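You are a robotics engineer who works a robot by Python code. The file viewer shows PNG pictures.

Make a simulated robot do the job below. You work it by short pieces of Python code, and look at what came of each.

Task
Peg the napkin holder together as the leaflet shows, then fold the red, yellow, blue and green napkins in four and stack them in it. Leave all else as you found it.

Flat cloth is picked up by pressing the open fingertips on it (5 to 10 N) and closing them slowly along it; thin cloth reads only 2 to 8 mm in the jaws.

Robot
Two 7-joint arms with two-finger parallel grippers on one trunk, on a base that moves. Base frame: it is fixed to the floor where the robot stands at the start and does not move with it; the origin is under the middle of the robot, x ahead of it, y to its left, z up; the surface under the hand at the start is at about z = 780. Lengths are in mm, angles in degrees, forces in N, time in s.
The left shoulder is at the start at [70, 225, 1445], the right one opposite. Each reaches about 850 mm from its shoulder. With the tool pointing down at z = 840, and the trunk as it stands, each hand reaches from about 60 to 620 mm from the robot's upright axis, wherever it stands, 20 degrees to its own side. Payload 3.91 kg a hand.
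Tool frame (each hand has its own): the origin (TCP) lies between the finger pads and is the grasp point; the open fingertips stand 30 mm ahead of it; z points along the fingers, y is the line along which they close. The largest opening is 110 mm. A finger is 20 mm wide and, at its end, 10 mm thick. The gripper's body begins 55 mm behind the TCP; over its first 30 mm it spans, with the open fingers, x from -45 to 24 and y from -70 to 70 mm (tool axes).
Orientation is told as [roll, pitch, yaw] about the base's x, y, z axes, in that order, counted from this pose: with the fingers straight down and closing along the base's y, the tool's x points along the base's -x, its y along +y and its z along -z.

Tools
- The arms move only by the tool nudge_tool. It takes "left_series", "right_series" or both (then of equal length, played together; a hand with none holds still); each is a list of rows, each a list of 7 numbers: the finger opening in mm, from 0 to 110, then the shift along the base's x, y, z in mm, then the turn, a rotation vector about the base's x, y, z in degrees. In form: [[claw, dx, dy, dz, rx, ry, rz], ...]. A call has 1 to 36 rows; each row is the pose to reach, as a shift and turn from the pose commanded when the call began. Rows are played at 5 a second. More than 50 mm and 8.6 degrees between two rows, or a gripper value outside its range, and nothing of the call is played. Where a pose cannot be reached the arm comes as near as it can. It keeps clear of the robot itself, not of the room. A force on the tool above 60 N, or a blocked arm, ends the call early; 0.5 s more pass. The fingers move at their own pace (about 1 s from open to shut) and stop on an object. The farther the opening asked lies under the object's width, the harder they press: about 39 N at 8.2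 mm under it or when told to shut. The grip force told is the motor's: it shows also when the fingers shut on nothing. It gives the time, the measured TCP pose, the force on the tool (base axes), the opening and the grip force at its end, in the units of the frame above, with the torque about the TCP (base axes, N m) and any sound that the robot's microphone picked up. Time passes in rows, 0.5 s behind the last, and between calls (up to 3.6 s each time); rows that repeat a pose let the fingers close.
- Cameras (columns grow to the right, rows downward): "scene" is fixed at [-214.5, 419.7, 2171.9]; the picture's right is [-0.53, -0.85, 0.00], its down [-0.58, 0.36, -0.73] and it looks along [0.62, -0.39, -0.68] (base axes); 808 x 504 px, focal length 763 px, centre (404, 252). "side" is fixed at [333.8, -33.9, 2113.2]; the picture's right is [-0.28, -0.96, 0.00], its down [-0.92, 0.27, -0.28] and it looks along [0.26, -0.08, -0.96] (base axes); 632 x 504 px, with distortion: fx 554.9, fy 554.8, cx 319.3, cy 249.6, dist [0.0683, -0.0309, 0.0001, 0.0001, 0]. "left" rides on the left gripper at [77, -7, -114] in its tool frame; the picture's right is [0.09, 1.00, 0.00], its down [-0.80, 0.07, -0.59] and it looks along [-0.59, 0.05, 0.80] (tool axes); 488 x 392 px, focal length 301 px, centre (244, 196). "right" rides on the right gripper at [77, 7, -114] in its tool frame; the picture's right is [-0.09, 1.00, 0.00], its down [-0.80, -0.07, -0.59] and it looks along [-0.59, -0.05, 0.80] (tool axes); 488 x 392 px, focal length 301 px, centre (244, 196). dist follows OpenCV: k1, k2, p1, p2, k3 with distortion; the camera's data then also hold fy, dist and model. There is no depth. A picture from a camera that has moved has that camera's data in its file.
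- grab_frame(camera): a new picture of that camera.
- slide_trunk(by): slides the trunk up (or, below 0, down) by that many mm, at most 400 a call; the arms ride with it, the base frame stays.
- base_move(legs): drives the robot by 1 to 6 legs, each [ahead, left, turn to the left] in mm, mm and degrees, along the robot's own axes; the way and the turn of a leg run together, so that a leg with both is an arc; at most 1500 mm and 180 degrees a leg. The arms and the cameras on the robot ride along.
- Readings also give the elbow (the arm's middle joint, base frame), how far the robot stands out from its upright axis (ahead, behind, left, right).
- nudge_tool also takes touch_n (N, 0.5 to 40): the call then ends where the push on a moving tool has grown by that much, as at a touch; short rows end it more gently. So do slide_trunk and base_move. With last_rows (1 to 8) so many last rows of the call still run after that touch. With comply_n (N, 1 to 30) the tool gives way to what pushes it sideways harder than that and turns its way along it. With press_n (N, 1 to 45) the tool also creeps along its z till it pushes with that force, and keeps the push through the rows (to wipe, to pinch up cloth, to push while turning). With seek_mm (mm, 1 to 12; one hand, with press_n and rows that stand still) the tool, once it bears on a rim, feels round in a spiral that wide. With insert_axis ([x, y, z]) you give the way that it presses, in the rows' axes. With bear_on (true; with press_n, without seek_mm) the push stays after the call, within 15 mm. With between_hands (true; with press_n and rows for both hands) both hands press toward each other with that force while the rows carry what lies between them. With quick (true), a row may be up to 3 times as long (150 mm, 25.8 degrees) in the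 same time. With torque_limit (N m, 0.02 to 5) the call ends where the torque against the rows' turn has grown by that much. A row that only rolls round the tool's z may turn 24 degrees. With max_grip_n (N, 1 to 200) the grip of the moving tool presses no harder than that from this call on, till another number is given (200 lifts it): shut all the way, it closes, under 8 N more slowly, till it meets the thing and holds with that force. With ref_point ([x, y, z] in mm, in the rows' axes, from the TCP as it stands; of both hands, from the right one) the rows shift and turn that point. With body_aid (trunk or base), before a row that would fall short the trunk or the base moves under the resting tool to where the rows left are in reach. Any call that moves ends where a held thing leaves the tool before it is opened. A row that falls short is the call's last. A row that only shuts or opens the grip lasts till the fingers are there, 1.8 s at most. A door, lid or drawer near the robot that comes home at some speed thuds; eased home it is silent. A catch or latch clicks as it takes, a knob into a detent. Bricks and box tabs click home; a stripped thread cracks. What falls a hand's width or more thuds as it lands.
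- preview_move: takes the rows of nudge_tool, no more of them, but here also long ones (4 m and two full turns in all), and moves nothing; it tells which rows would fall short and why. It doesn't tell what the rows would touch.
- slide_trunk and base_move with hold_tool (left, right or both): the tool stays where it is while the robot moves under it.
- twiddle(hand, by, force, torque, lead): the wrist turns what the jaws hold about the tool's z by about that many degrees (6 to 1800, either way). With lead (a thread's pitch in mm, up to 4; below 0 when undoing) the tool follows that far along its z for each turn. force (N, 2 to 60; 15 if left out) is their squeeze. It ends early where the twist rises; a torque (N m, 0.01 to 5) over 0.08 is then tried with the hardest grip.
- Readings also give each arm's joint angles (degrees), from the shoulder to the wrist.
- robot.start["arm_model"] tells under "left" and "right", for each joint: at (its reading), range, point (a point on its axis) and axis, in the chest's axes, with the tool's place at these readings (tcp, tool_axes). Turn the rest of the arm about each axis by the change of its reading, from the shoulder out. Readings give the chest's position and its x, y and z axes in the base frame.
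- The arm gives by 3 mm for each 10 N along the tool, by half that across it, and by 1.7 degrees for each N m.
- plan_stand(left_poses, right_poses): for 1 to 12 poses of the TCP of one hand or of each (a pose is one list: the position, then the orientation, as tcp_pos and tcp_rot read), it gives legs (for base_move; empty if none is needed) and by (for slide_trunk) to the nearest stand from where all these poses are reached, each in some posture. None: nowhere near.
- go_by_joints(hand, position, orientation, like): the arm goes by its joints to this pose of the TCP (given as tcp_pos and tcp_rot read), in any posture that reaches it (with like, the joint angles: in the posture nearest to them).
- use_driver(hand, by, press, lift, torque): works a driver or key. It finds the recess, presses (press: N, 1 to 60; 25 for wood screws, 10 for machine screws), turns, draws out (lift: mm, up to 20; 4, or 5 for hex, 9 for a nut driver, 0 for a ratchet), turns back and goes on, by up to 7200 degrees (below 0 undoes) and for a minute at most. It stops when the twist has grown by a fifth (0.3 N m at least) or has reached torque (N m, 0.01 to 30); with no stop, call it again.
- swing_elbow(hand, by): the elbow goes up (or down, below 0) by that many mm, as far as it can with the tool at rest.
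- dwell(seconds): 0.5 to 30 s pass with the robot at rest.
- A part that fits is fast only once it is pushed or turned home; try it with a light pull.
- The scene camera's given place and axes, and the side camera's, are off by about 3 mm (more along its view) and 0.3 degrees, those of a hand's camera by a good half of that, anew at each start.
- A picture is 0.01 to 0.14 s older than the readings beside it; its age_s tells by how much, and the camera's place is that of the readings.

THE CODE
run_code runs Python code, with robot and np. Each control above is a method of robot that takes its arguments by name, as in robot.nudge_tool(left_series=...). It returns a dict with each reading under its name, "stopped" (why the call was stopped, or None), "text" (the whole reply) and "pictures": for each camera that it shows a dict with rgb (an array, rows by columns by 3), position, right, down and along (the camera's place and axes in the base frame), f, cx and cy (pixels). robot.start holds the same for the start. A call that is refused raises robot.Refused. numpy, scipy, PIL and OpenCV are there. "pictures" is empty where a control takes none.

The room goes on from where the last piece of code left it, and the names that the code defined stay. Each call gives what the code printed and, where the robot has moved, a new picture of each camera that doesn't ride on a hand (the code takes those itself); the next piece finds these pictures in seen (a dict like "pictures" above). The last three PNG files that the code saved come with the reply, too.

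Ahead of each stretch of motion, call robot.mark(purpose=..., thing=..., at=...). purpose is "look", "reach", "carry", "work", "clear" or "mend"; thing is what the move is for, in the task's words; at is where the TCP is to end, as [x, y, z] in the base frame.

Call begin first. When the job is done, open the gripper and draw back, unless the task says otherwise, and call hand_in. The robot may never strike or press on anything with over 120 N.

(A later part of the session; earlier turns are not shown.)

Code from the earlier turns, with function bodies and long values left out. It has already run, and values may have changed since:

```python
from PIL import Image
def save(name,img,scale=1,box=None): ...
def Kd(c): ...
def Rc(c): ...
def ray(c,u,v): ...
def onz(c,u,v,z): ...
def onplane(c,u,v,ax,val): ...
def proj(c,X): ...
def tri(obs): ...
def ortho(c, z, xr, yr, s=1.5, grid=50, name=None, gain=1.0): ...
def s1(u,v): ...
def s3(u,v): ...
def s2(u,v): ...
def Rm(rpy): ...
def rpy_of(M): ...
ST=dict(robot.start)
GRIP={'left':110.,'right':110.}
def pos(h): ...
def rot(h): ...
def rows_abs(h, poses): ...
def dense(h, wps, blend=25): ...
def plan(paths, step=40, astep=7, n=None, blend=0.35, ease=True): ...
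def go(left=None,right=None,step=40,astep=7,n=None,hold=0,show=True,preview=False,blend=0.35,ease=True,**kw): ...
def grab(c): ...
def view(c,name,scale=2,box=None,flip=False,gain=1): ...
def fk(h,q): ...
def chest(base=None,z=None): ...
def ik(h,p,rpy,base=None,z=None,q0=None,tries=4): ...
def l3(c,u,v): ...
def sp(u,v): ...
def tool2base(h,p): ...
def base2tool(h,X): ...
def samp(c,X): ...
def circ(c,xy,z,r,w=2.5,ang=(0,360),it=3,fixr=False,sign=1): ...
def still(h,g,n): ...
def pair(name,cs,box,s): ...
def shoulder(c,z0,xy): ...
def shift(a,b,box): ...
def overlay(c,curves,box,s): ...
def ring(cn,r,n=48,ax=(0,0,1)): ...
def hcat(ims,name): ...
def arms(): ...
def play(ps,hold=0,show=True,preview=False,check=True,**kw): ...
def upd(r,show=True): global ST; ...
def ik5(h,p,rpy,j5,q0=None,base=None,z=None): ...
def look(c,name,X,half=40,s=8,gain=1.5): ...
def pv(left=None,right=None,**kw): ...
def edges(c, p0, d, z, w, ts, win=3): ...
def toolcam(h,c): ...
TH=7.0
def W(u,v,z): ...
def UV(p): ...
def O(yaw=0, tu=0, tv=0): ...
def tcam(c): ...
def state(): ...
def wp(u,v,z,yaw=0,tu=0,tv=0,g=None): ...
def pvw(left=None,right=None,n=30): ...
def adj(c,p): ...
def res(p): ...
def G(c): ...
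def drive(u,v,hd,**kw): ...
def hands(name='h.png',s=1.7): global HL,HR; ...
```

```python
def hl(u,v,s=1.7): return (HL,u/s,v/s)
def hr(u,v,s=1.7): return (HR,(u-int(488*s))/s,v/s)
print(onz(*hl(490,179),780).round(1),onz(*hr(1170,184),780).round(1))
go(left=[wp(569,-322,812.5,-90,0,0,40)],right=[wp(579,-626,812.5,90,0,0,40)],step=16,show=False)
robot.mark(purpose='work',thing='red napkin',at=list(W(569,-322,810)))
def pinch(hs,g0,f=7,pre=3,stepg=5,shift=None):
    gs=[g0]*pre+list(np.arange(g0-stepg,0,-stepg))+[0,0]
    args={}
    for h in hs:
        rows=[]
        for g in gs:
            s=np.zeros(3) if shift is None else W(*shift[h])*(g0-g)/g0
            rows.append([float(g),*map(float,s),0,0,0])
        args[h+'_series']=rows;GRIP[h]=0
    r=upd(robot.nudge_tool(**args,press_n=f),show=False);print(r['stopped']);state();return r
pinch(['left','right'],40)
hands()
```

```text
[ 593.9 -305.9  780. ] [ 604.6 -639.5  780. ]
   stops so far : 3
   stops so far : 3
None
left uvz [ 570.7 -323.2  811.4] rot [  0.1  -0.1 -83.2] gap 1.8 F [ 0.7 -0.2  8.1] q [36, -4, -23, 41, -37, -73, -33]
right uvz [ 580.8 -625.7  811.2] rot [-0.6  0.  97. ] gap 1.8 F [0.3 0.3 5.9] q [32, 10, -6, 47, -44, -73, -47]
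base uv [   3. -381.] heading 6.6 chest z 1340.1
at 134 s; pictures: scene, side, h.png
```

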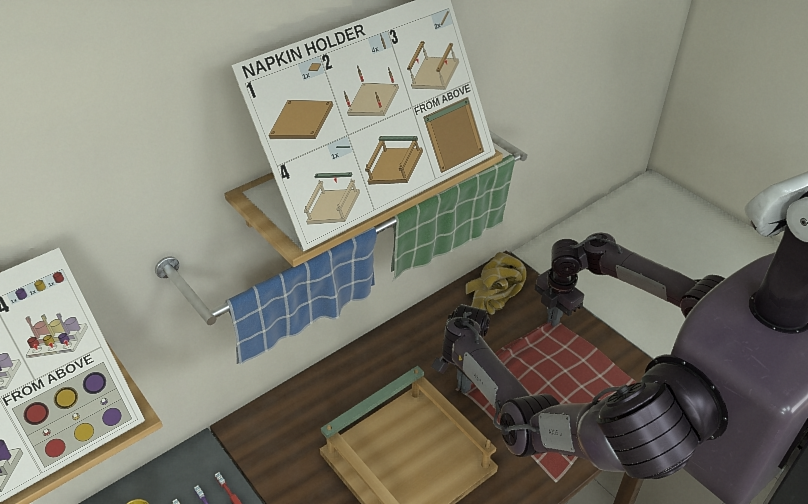

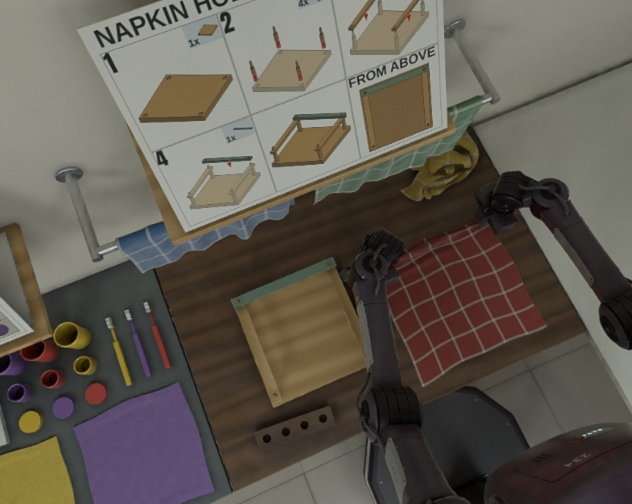

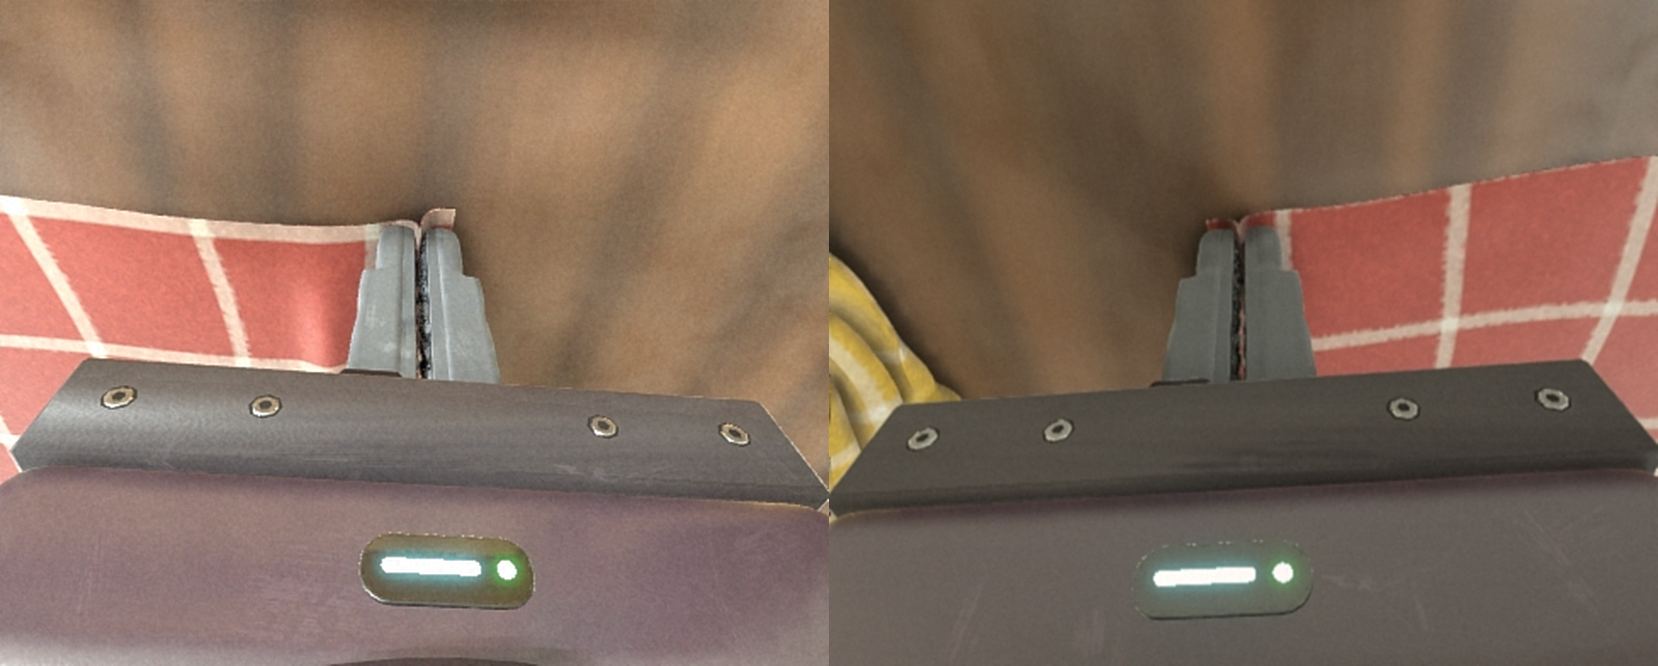

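```python
def top(name='o1.png',ur=(230,700),vr=(-740,-250),s=2.2,z=780,gain=1.6):
    global SS,CC
    SS=G('side');CC=G('scene');ortho(SS,z,ur,vr,s,name=name,gain=gain)
top()
view(CC,'s2.png',5,(440,270,660,500))
```

```text
at 134 s; pictures: o1.png, s2.png
```

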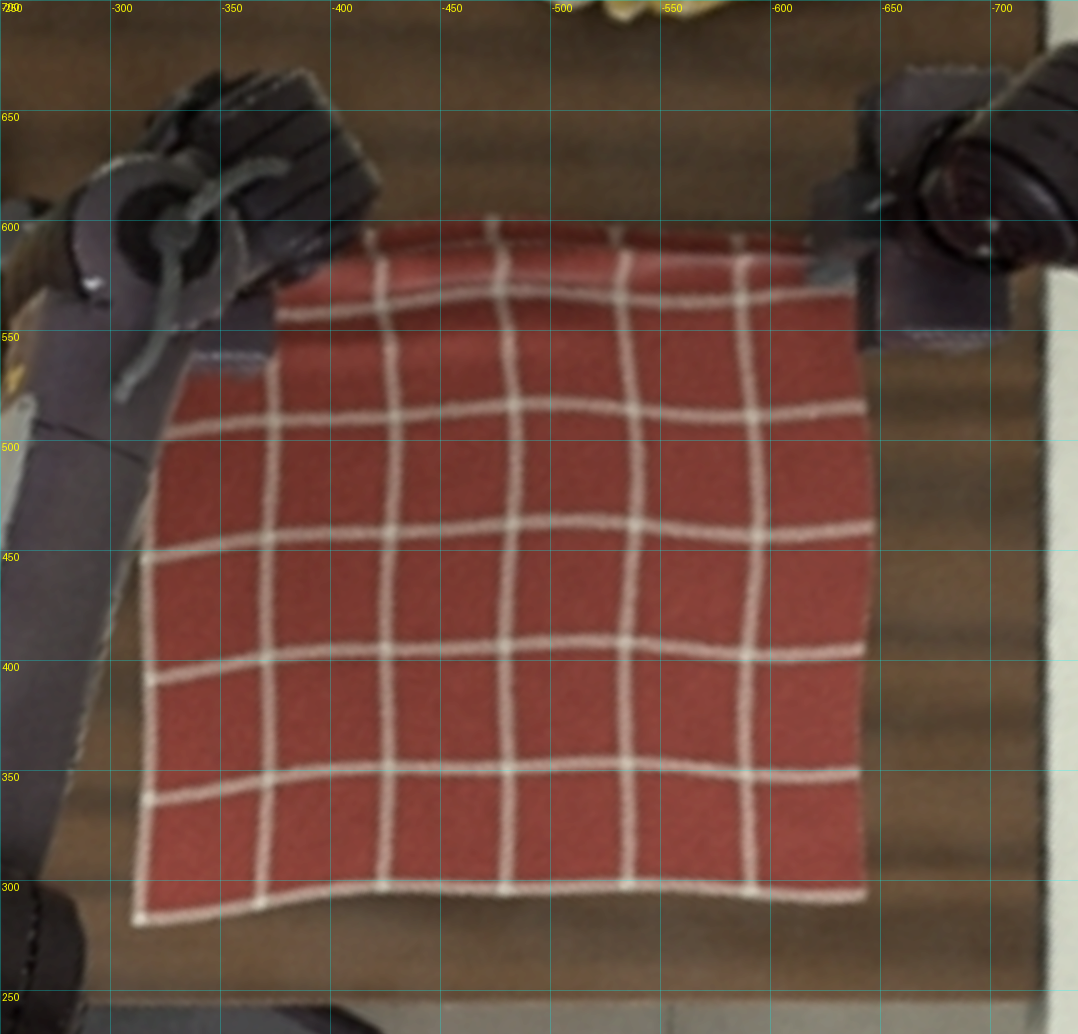

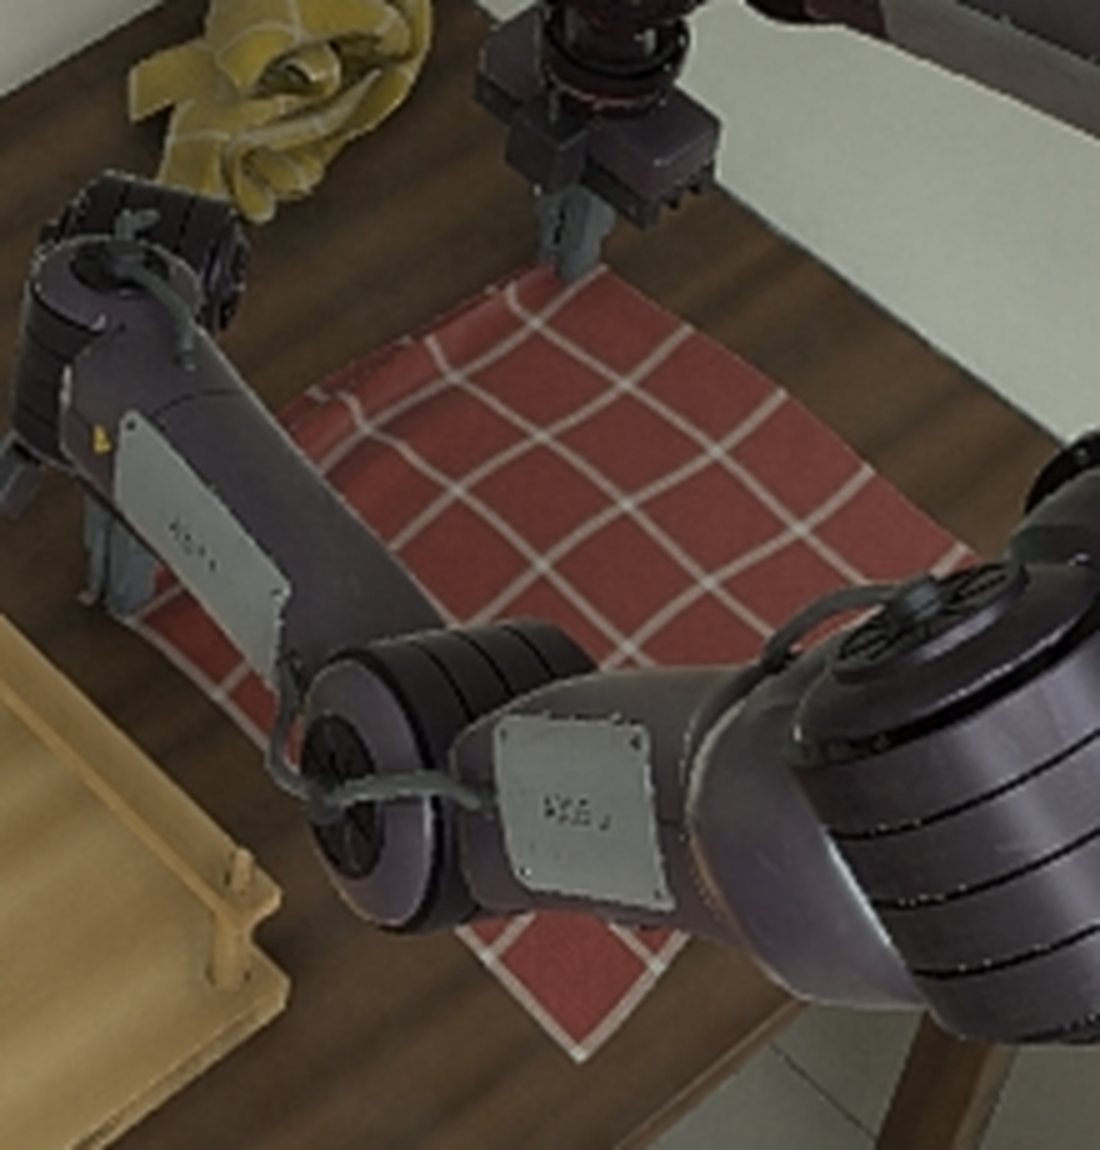

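```python
def wt(u,v,z,yaw=0,tu=0,tv=0,g=None):
    M=O(yaw,tu,tv);return (W(u,v,z)-M@np.array([0,0,30.]),M,g)
def tip(h): return UV(pos(h)+Rm(rot(h))@np.array([0,0,30.]))
def arc(h,u1,v1,z1,yaw,H,tu1,n=10,tu0=0):
    a=tip(h);out=[]
    for t in np.linspace(0,np.pi,n+1)[1:]:
        f=(1-np.cos(t))/2;f=0.75*f+0.25*t/np.pi
        out.append(wt(a[0]+(u1-a[0])*f,a[1]+(v1-a[1])*f,a[2]+(z1-a[2])*f+H*np.sin(t),yaw,tu0+(tu1-tu0)*min(1,f*1.3),0,0))
    return out
A=arc('left',320,-325,789,-90,100,25);B=arc('right',331,-629,789,90,100,25)
print(pvw(left=A,right=B))
robot.mark(purpose='work',thing='red napkin',at=list(A[-1][0]))
go(left=A,right=B,step=20)
state();hands();top()
```

```text
every row is in reach
t 138.5 stopped: None
  left pos [ 342.7 -284.5  813.5] rot [ 24.6  -0.1 -83.1] F [ 0.4 -1.2  0.9] gap 1.8 grip 39.0
  right pos [ 390.7 -585.8  813.3] rot [-24.4  -0.1  97. ] F [ 0.8 -0.4  1.5] gap 1.8 grip 38.6
   stops so far : 3
left uvz [ 305.5 -324.1  813.5] rot [ 24.6  -0.1 -83.1] gap 1.8 F [ 0.3 -1.2  0.9] q [33, 36, -99, 109, -11, -71, 18]
right uvz [ 316.4 -629.   813.3] rot [-24.4  -0.1  97. ] gap 1.8 F [ 0.7 -0.5  1.5] q [-37, 37, -13, 116, -6, -48, -47]
base uv [   3. -381.] heading 6.6 chest z 1339.9
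at 138 s; pictures: scene, side, h.png, o1.png
```

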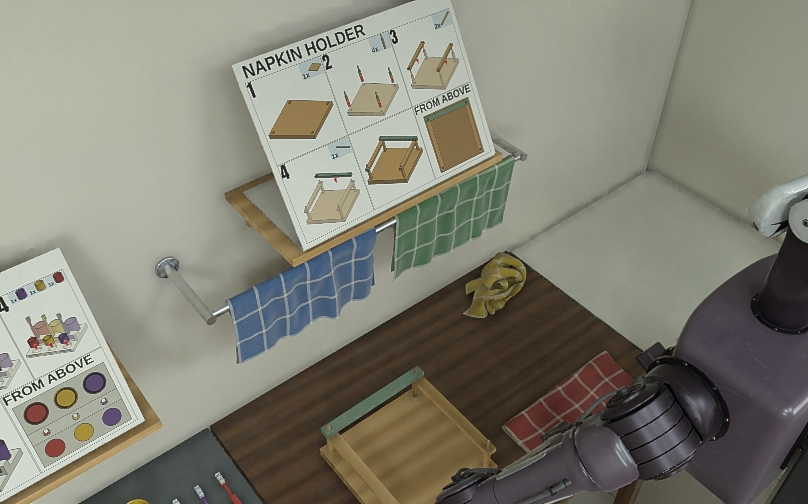

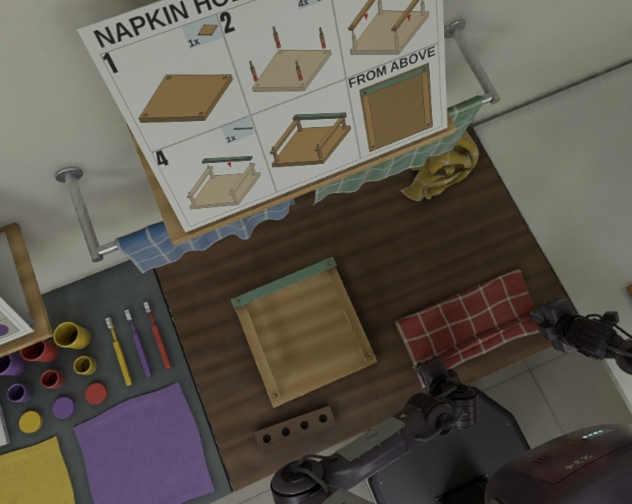

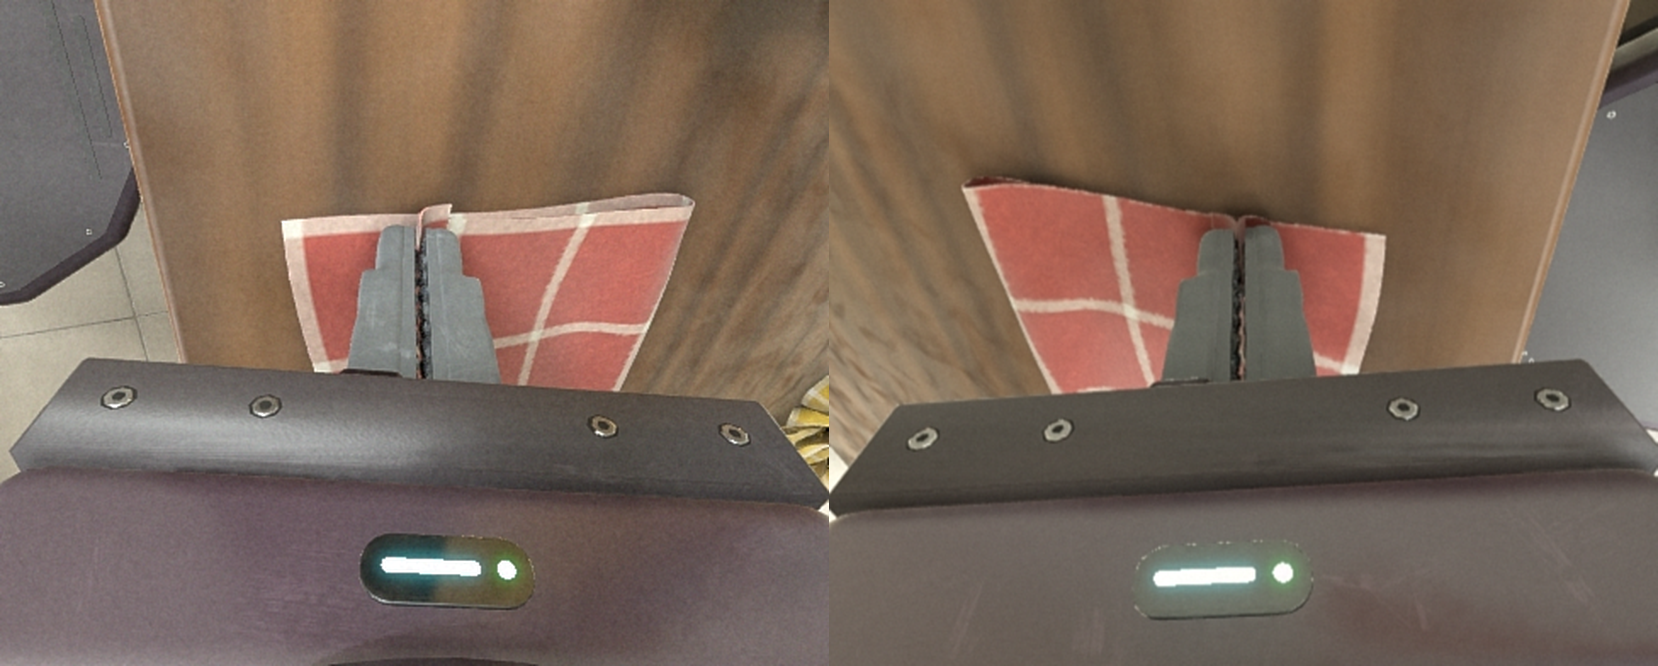

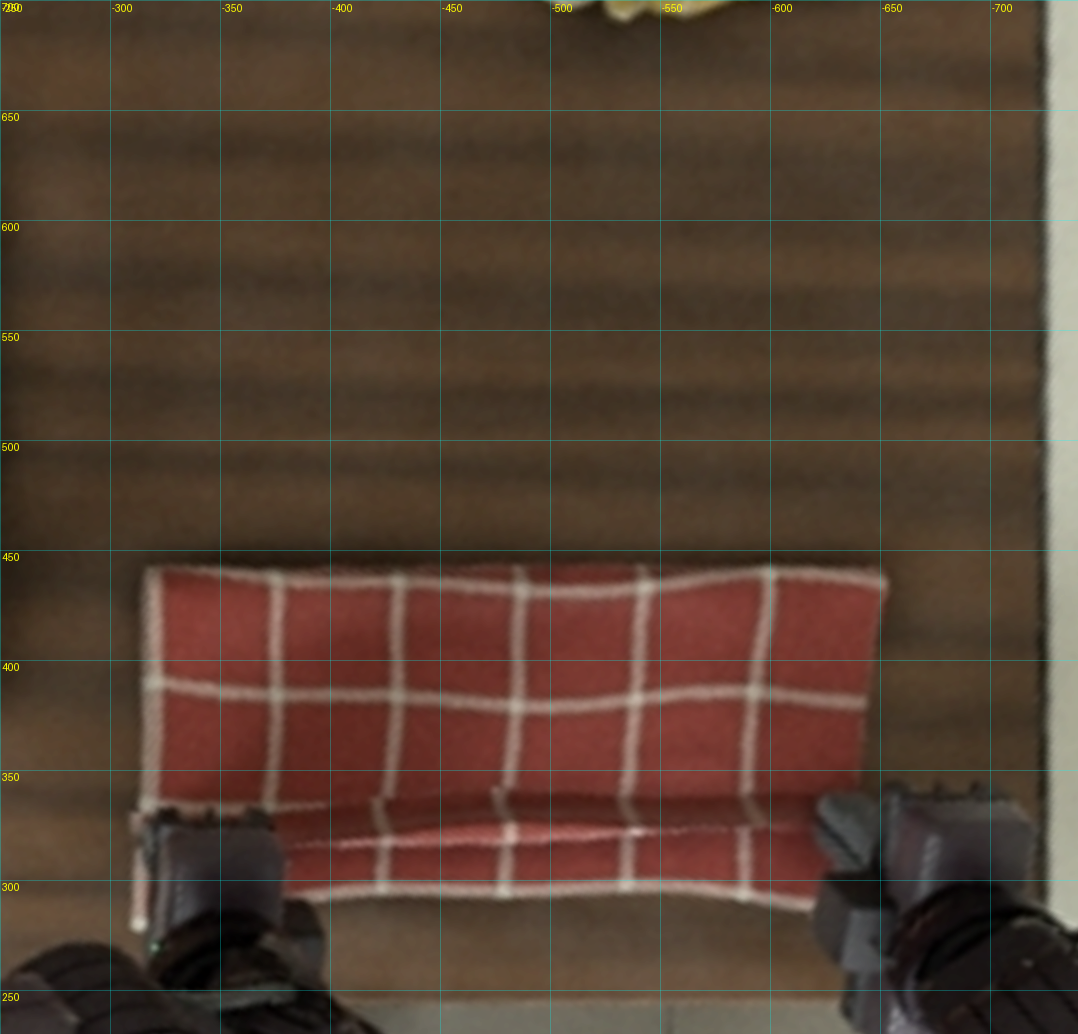

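```python
robot.mark(purpose='clear',thing='red napkin',at=list(W(285,-324,830)))
a=tip('left');b=tip('right')
go(left=[wt(a[0]-16,a[1],a[2]+10,-90,25,0,36)],right=[wt(b[0]-16,b[1],b[2]+10,90,25,0,36)],n=4,ease=False,show=False)
state();hands();top()
```

```text
stops so far : 3
left uvz [ 289.6 -324.1  822.5] rot [ 24.9   0.1 -83. ] gap 36.0 F [ 1.1  0.2 -1.5] q [35, 37, -102, 112, -9, -74, 18]
right uvz [ 299.7 -628.9  822.7] rot [-25.3   0.1  97.1] gap 35.5 F [ 2.5 -0.   0.8] q [-42, 38, -13, 119, -2, -47, -49]
base uv [   3. -381.] heading 6.6 chest z 1339.8
at 140 s; pictures: scene, side, h.png, o1.png
```

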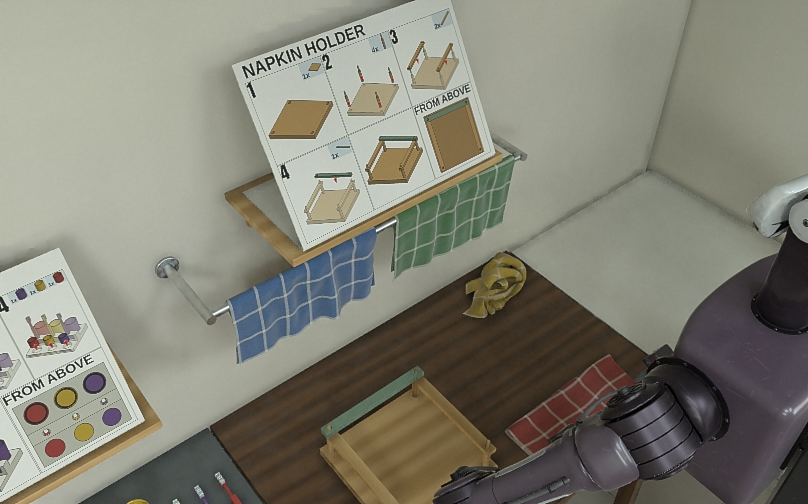

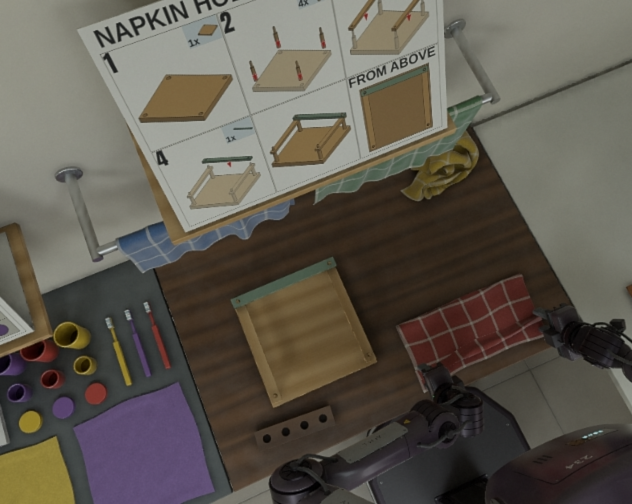

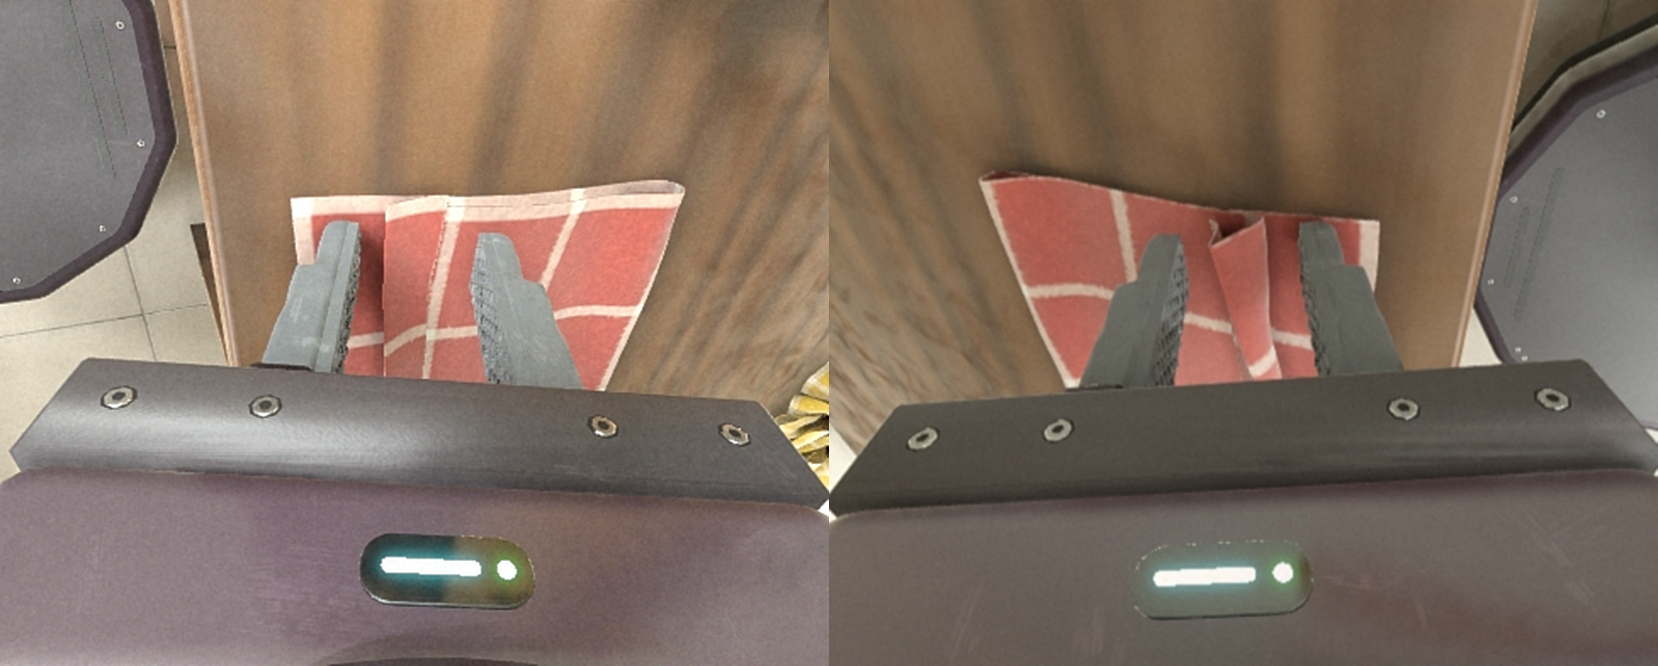

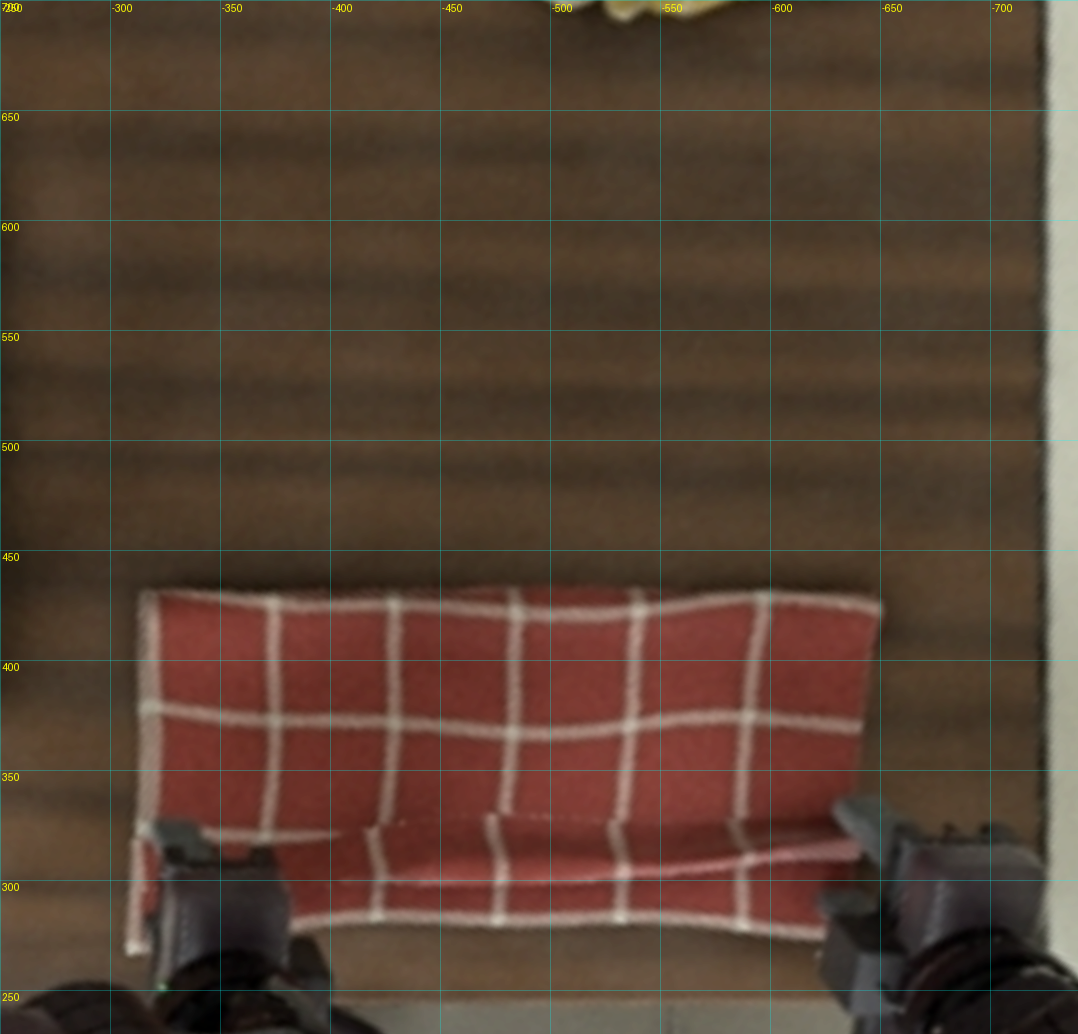

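```python
hcat([Image.fromarray(c['rgb']).crop((160,90,340,230)).resize((900,700),Image.LANCZOS) for c in(HL,HR)],'h.png')
for nm,c,uv in[('L crease',HL,(386,207)),('L edge',HL,(447,197)),('L bottom corner',HL,(291,197)),('R edge',HR,(1212-829,222)),('R crease',HR,(1262-829,215)),('R corner',HR,(1378-829,221))]:
    print(nm,[onz(c,uv[0]/1.7,uv[1]/1.7,z).round(0).tolist() for z in(781,786,792)])
print(tip('left'),tip('right'))
```

```text
L crease [[297.0, -312.0, 781.0], [295.0, -310.0, 786.0], [292.0, -307.0, 792.0]]
L edge [[319.0, -311.0, 781.0], [316.0, -308.0, 786.0], [312.0, -306.0, 792.0]]
L bottom corner [[267.0, -306.0, 781.0], [266.0, -304.0, 786.0], [264.0, -301.0, 792.0]]
R edge [[331.0, -633.0, 781.0], [328.0, -636.0, 786.0], [324.0, -639.0, 792.0]]
R crease [[312.0, -638.0, 781.0], [310.0, -640.0, 786.0], [307.0, -643.0, 792.0]]
R corner [[274.0, -640.0, 781.0], [273.0, -642.0, 786.0], [272.0, -645.0, 792.0]]
[ 302.19103142 -324.0568135   795.28872102] [ 312.5097012  -628.93565585  795.57756482]
at 140 s; pictures: h.png
```

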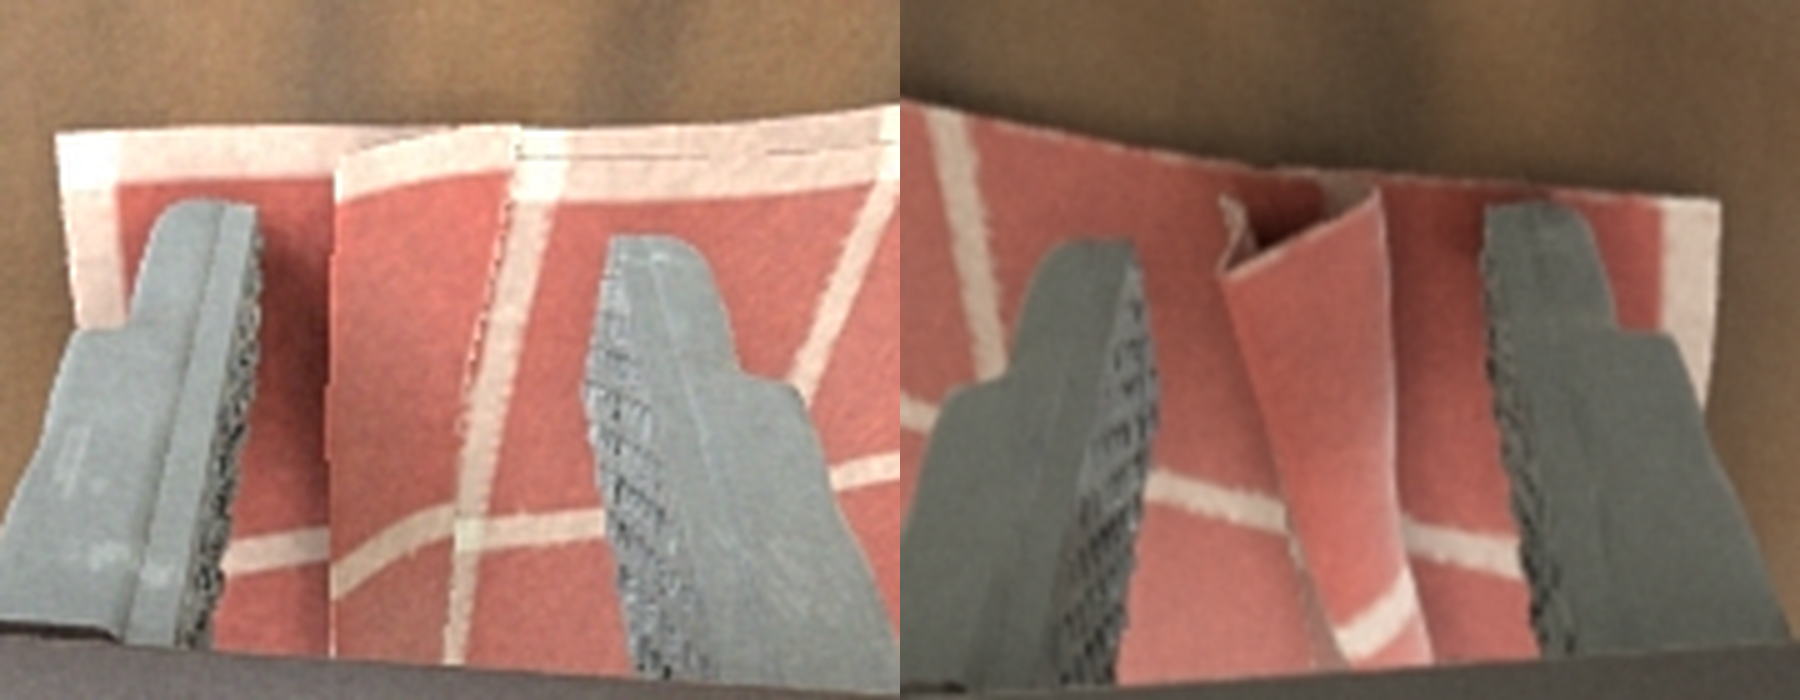

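```python
robot.mark(purpose='mend',thing='red napkin',at=list(W(295,-324,812)))
go(left=[wt(308,-324,808,-90,15,0,20),wt(322,-324,806,-90,0,0,9),wt(322,-324,788,-90,0,0,9)],
   right=[wt(318,-627,810,90,15,0,20),wt(333,-625,808,90,0,0,10),wt(333,-625,790,90,0,0,10)],step=14,astep=6,show=False)
state();hands('h0.png')
def spread(hs,g0,g1,dirs,f=5,pre=4,stepg=6):
    gs=[g0]*pre+list(np.arange(g0+stepg,g1+0.1,stepg));gs+=[gs[-1]]*2
    args={}
    for h in hs:
        sh=[0]+[(g-g0)/2 for g in gs[:-1]]
        args[h+'_series']=[[float(g),*map(float,W(*dirs[h])*s),0,0,0] for g,s in zip(gs,sh)];GRIP[h]=gs[-1]
    r=upd(robot.nudge_tool(**args,press_n=f),show=False);print(r['stopped']);state();return r
spread(['left','right'],9,63,{'left':(-1,0,0),'right':(-1,0,0)})
hands();top()
```

```text
stops so far : 3
left uvz [ 320.9 -324.1  818. ] rot [  0.2   0.4 -83.1] gap 9.4 F [-1.2  0.  -0.6] q [-6, 7, -26, 97, -65, -86, 1]
right uvz [ 333.4 -625.   820.9] rot [ 0.2  0.  97. ] gap 10.7 F [-0.  -0.2  2.7] q [-16, 0, 16, 103, -66, -86, -39]
base uv [   2. -381.] heading 6.6 chest z 1340.4
   stops so far : 3
None
left uvz [ 295.5 -324.3  812.5] rot [  0.2   0.  -82.8] gap 62.4 F [1.4 1.4 7.4] q [-8, 11, -30, 100, -62, -84, 4]
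right uvz [ 306.9 -624.8  812.3] rot [ 0.3  0.1 97. ] gap 63.3 F [2.1 0.  4.1] q [-21, 4, 12, 106, -64, -81, -36]
base uv [   3. -381.] heading 6.6 chest z 1340.4
at 145 s; pictures: scene, side, h0.png, h.png, o1.png
```

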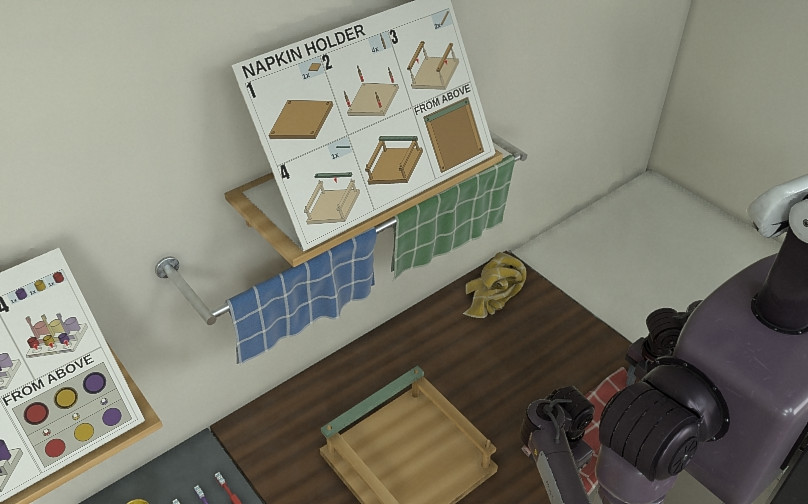

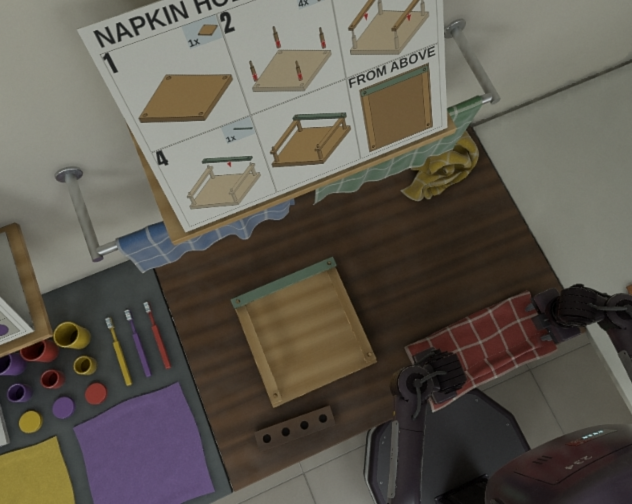

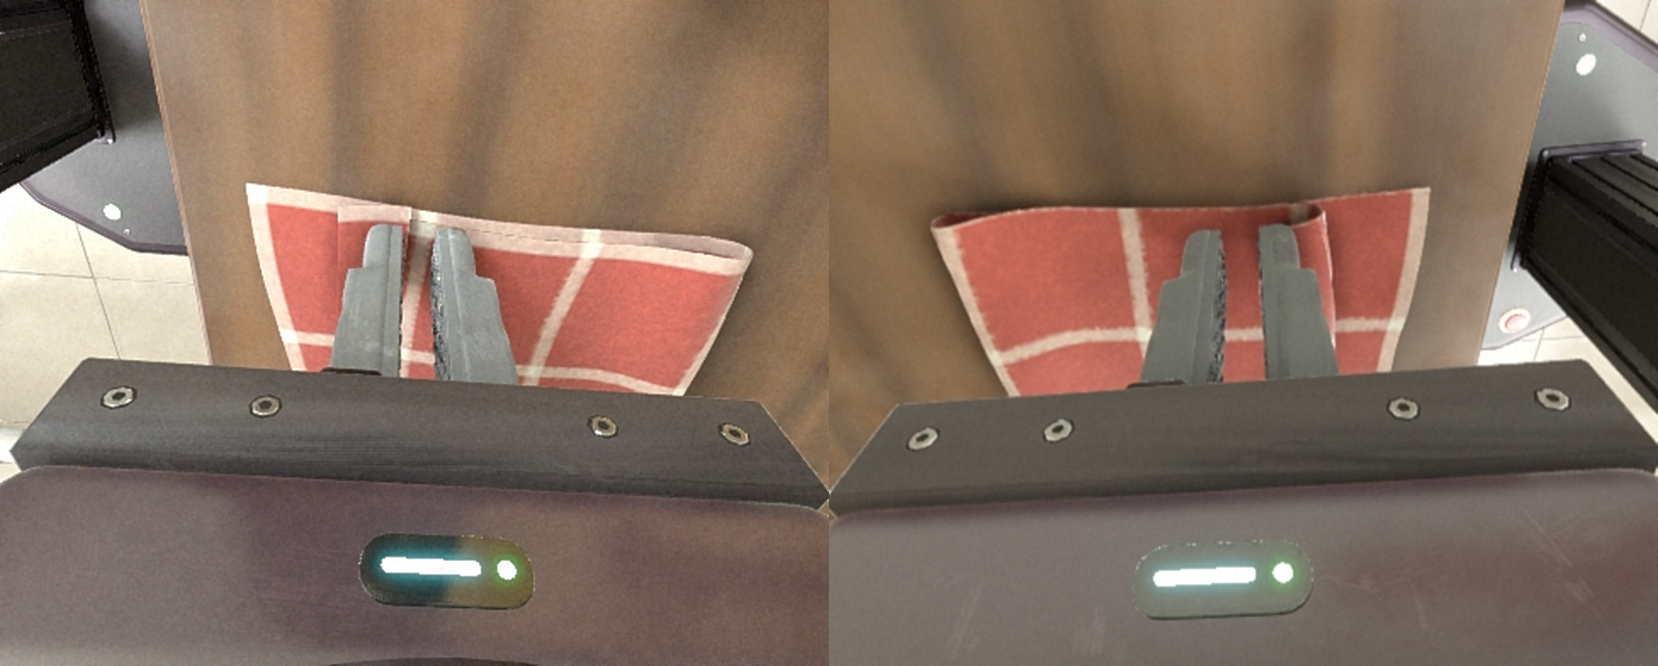

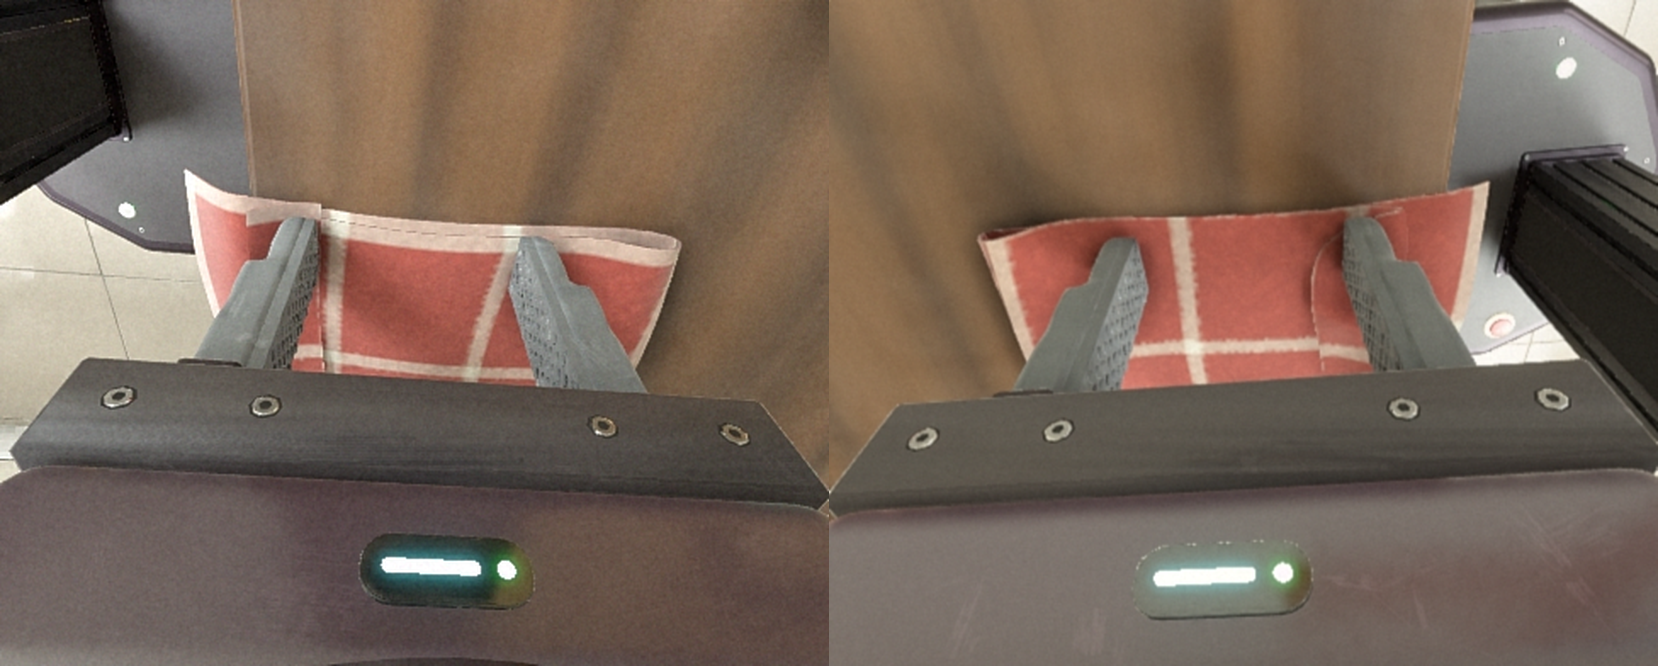

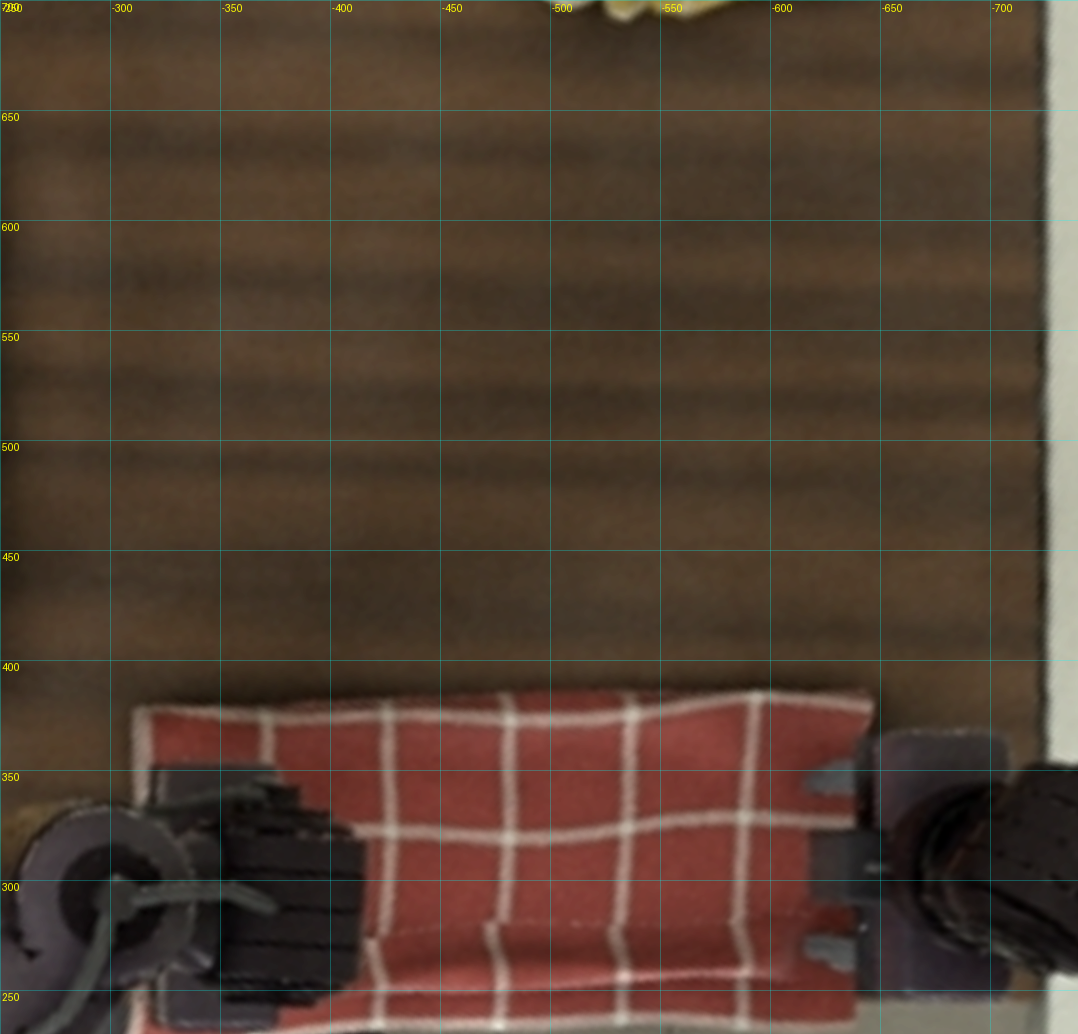

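```python
def rv_tu(a): return list(map(float,W(0,-a,0)))
rows=[[63,0,0,0.5,*rv_tu(-1.5)],[63,0,0,1,*rv_tu(-3)]]+[[63,*map(float,W(d,0,1)),*rv_tu(-3)] for d in(6,18,32,46,60,72,78)]
r=upd(robot.nudge_tool(left_series=rows,right_series=rows,press_n=5),show=False);print(r['stopped']);state()
hands();top()
```

```text
stops so far : 3
None
left uvz [ 371.9 -324.   813.4] rot [ -2.2   0.  -82.9] gap 62.4 F [-0.3  1.   5.4] q [2, 1, -19, 86, -65, -88, -5]
right uvz [ 384.1 -624.7  813.5] rot [ 2.7  0.1 97.1] gap 63.1 F [-3.2 -0.1  6.1] q [-5, 0, 15, 92, -64, -90, -40]
base uv [   3. -381.] heading 6.6 chest z 1340.3
at 148 s; pictures: scene, side, h.png, o1.png
```

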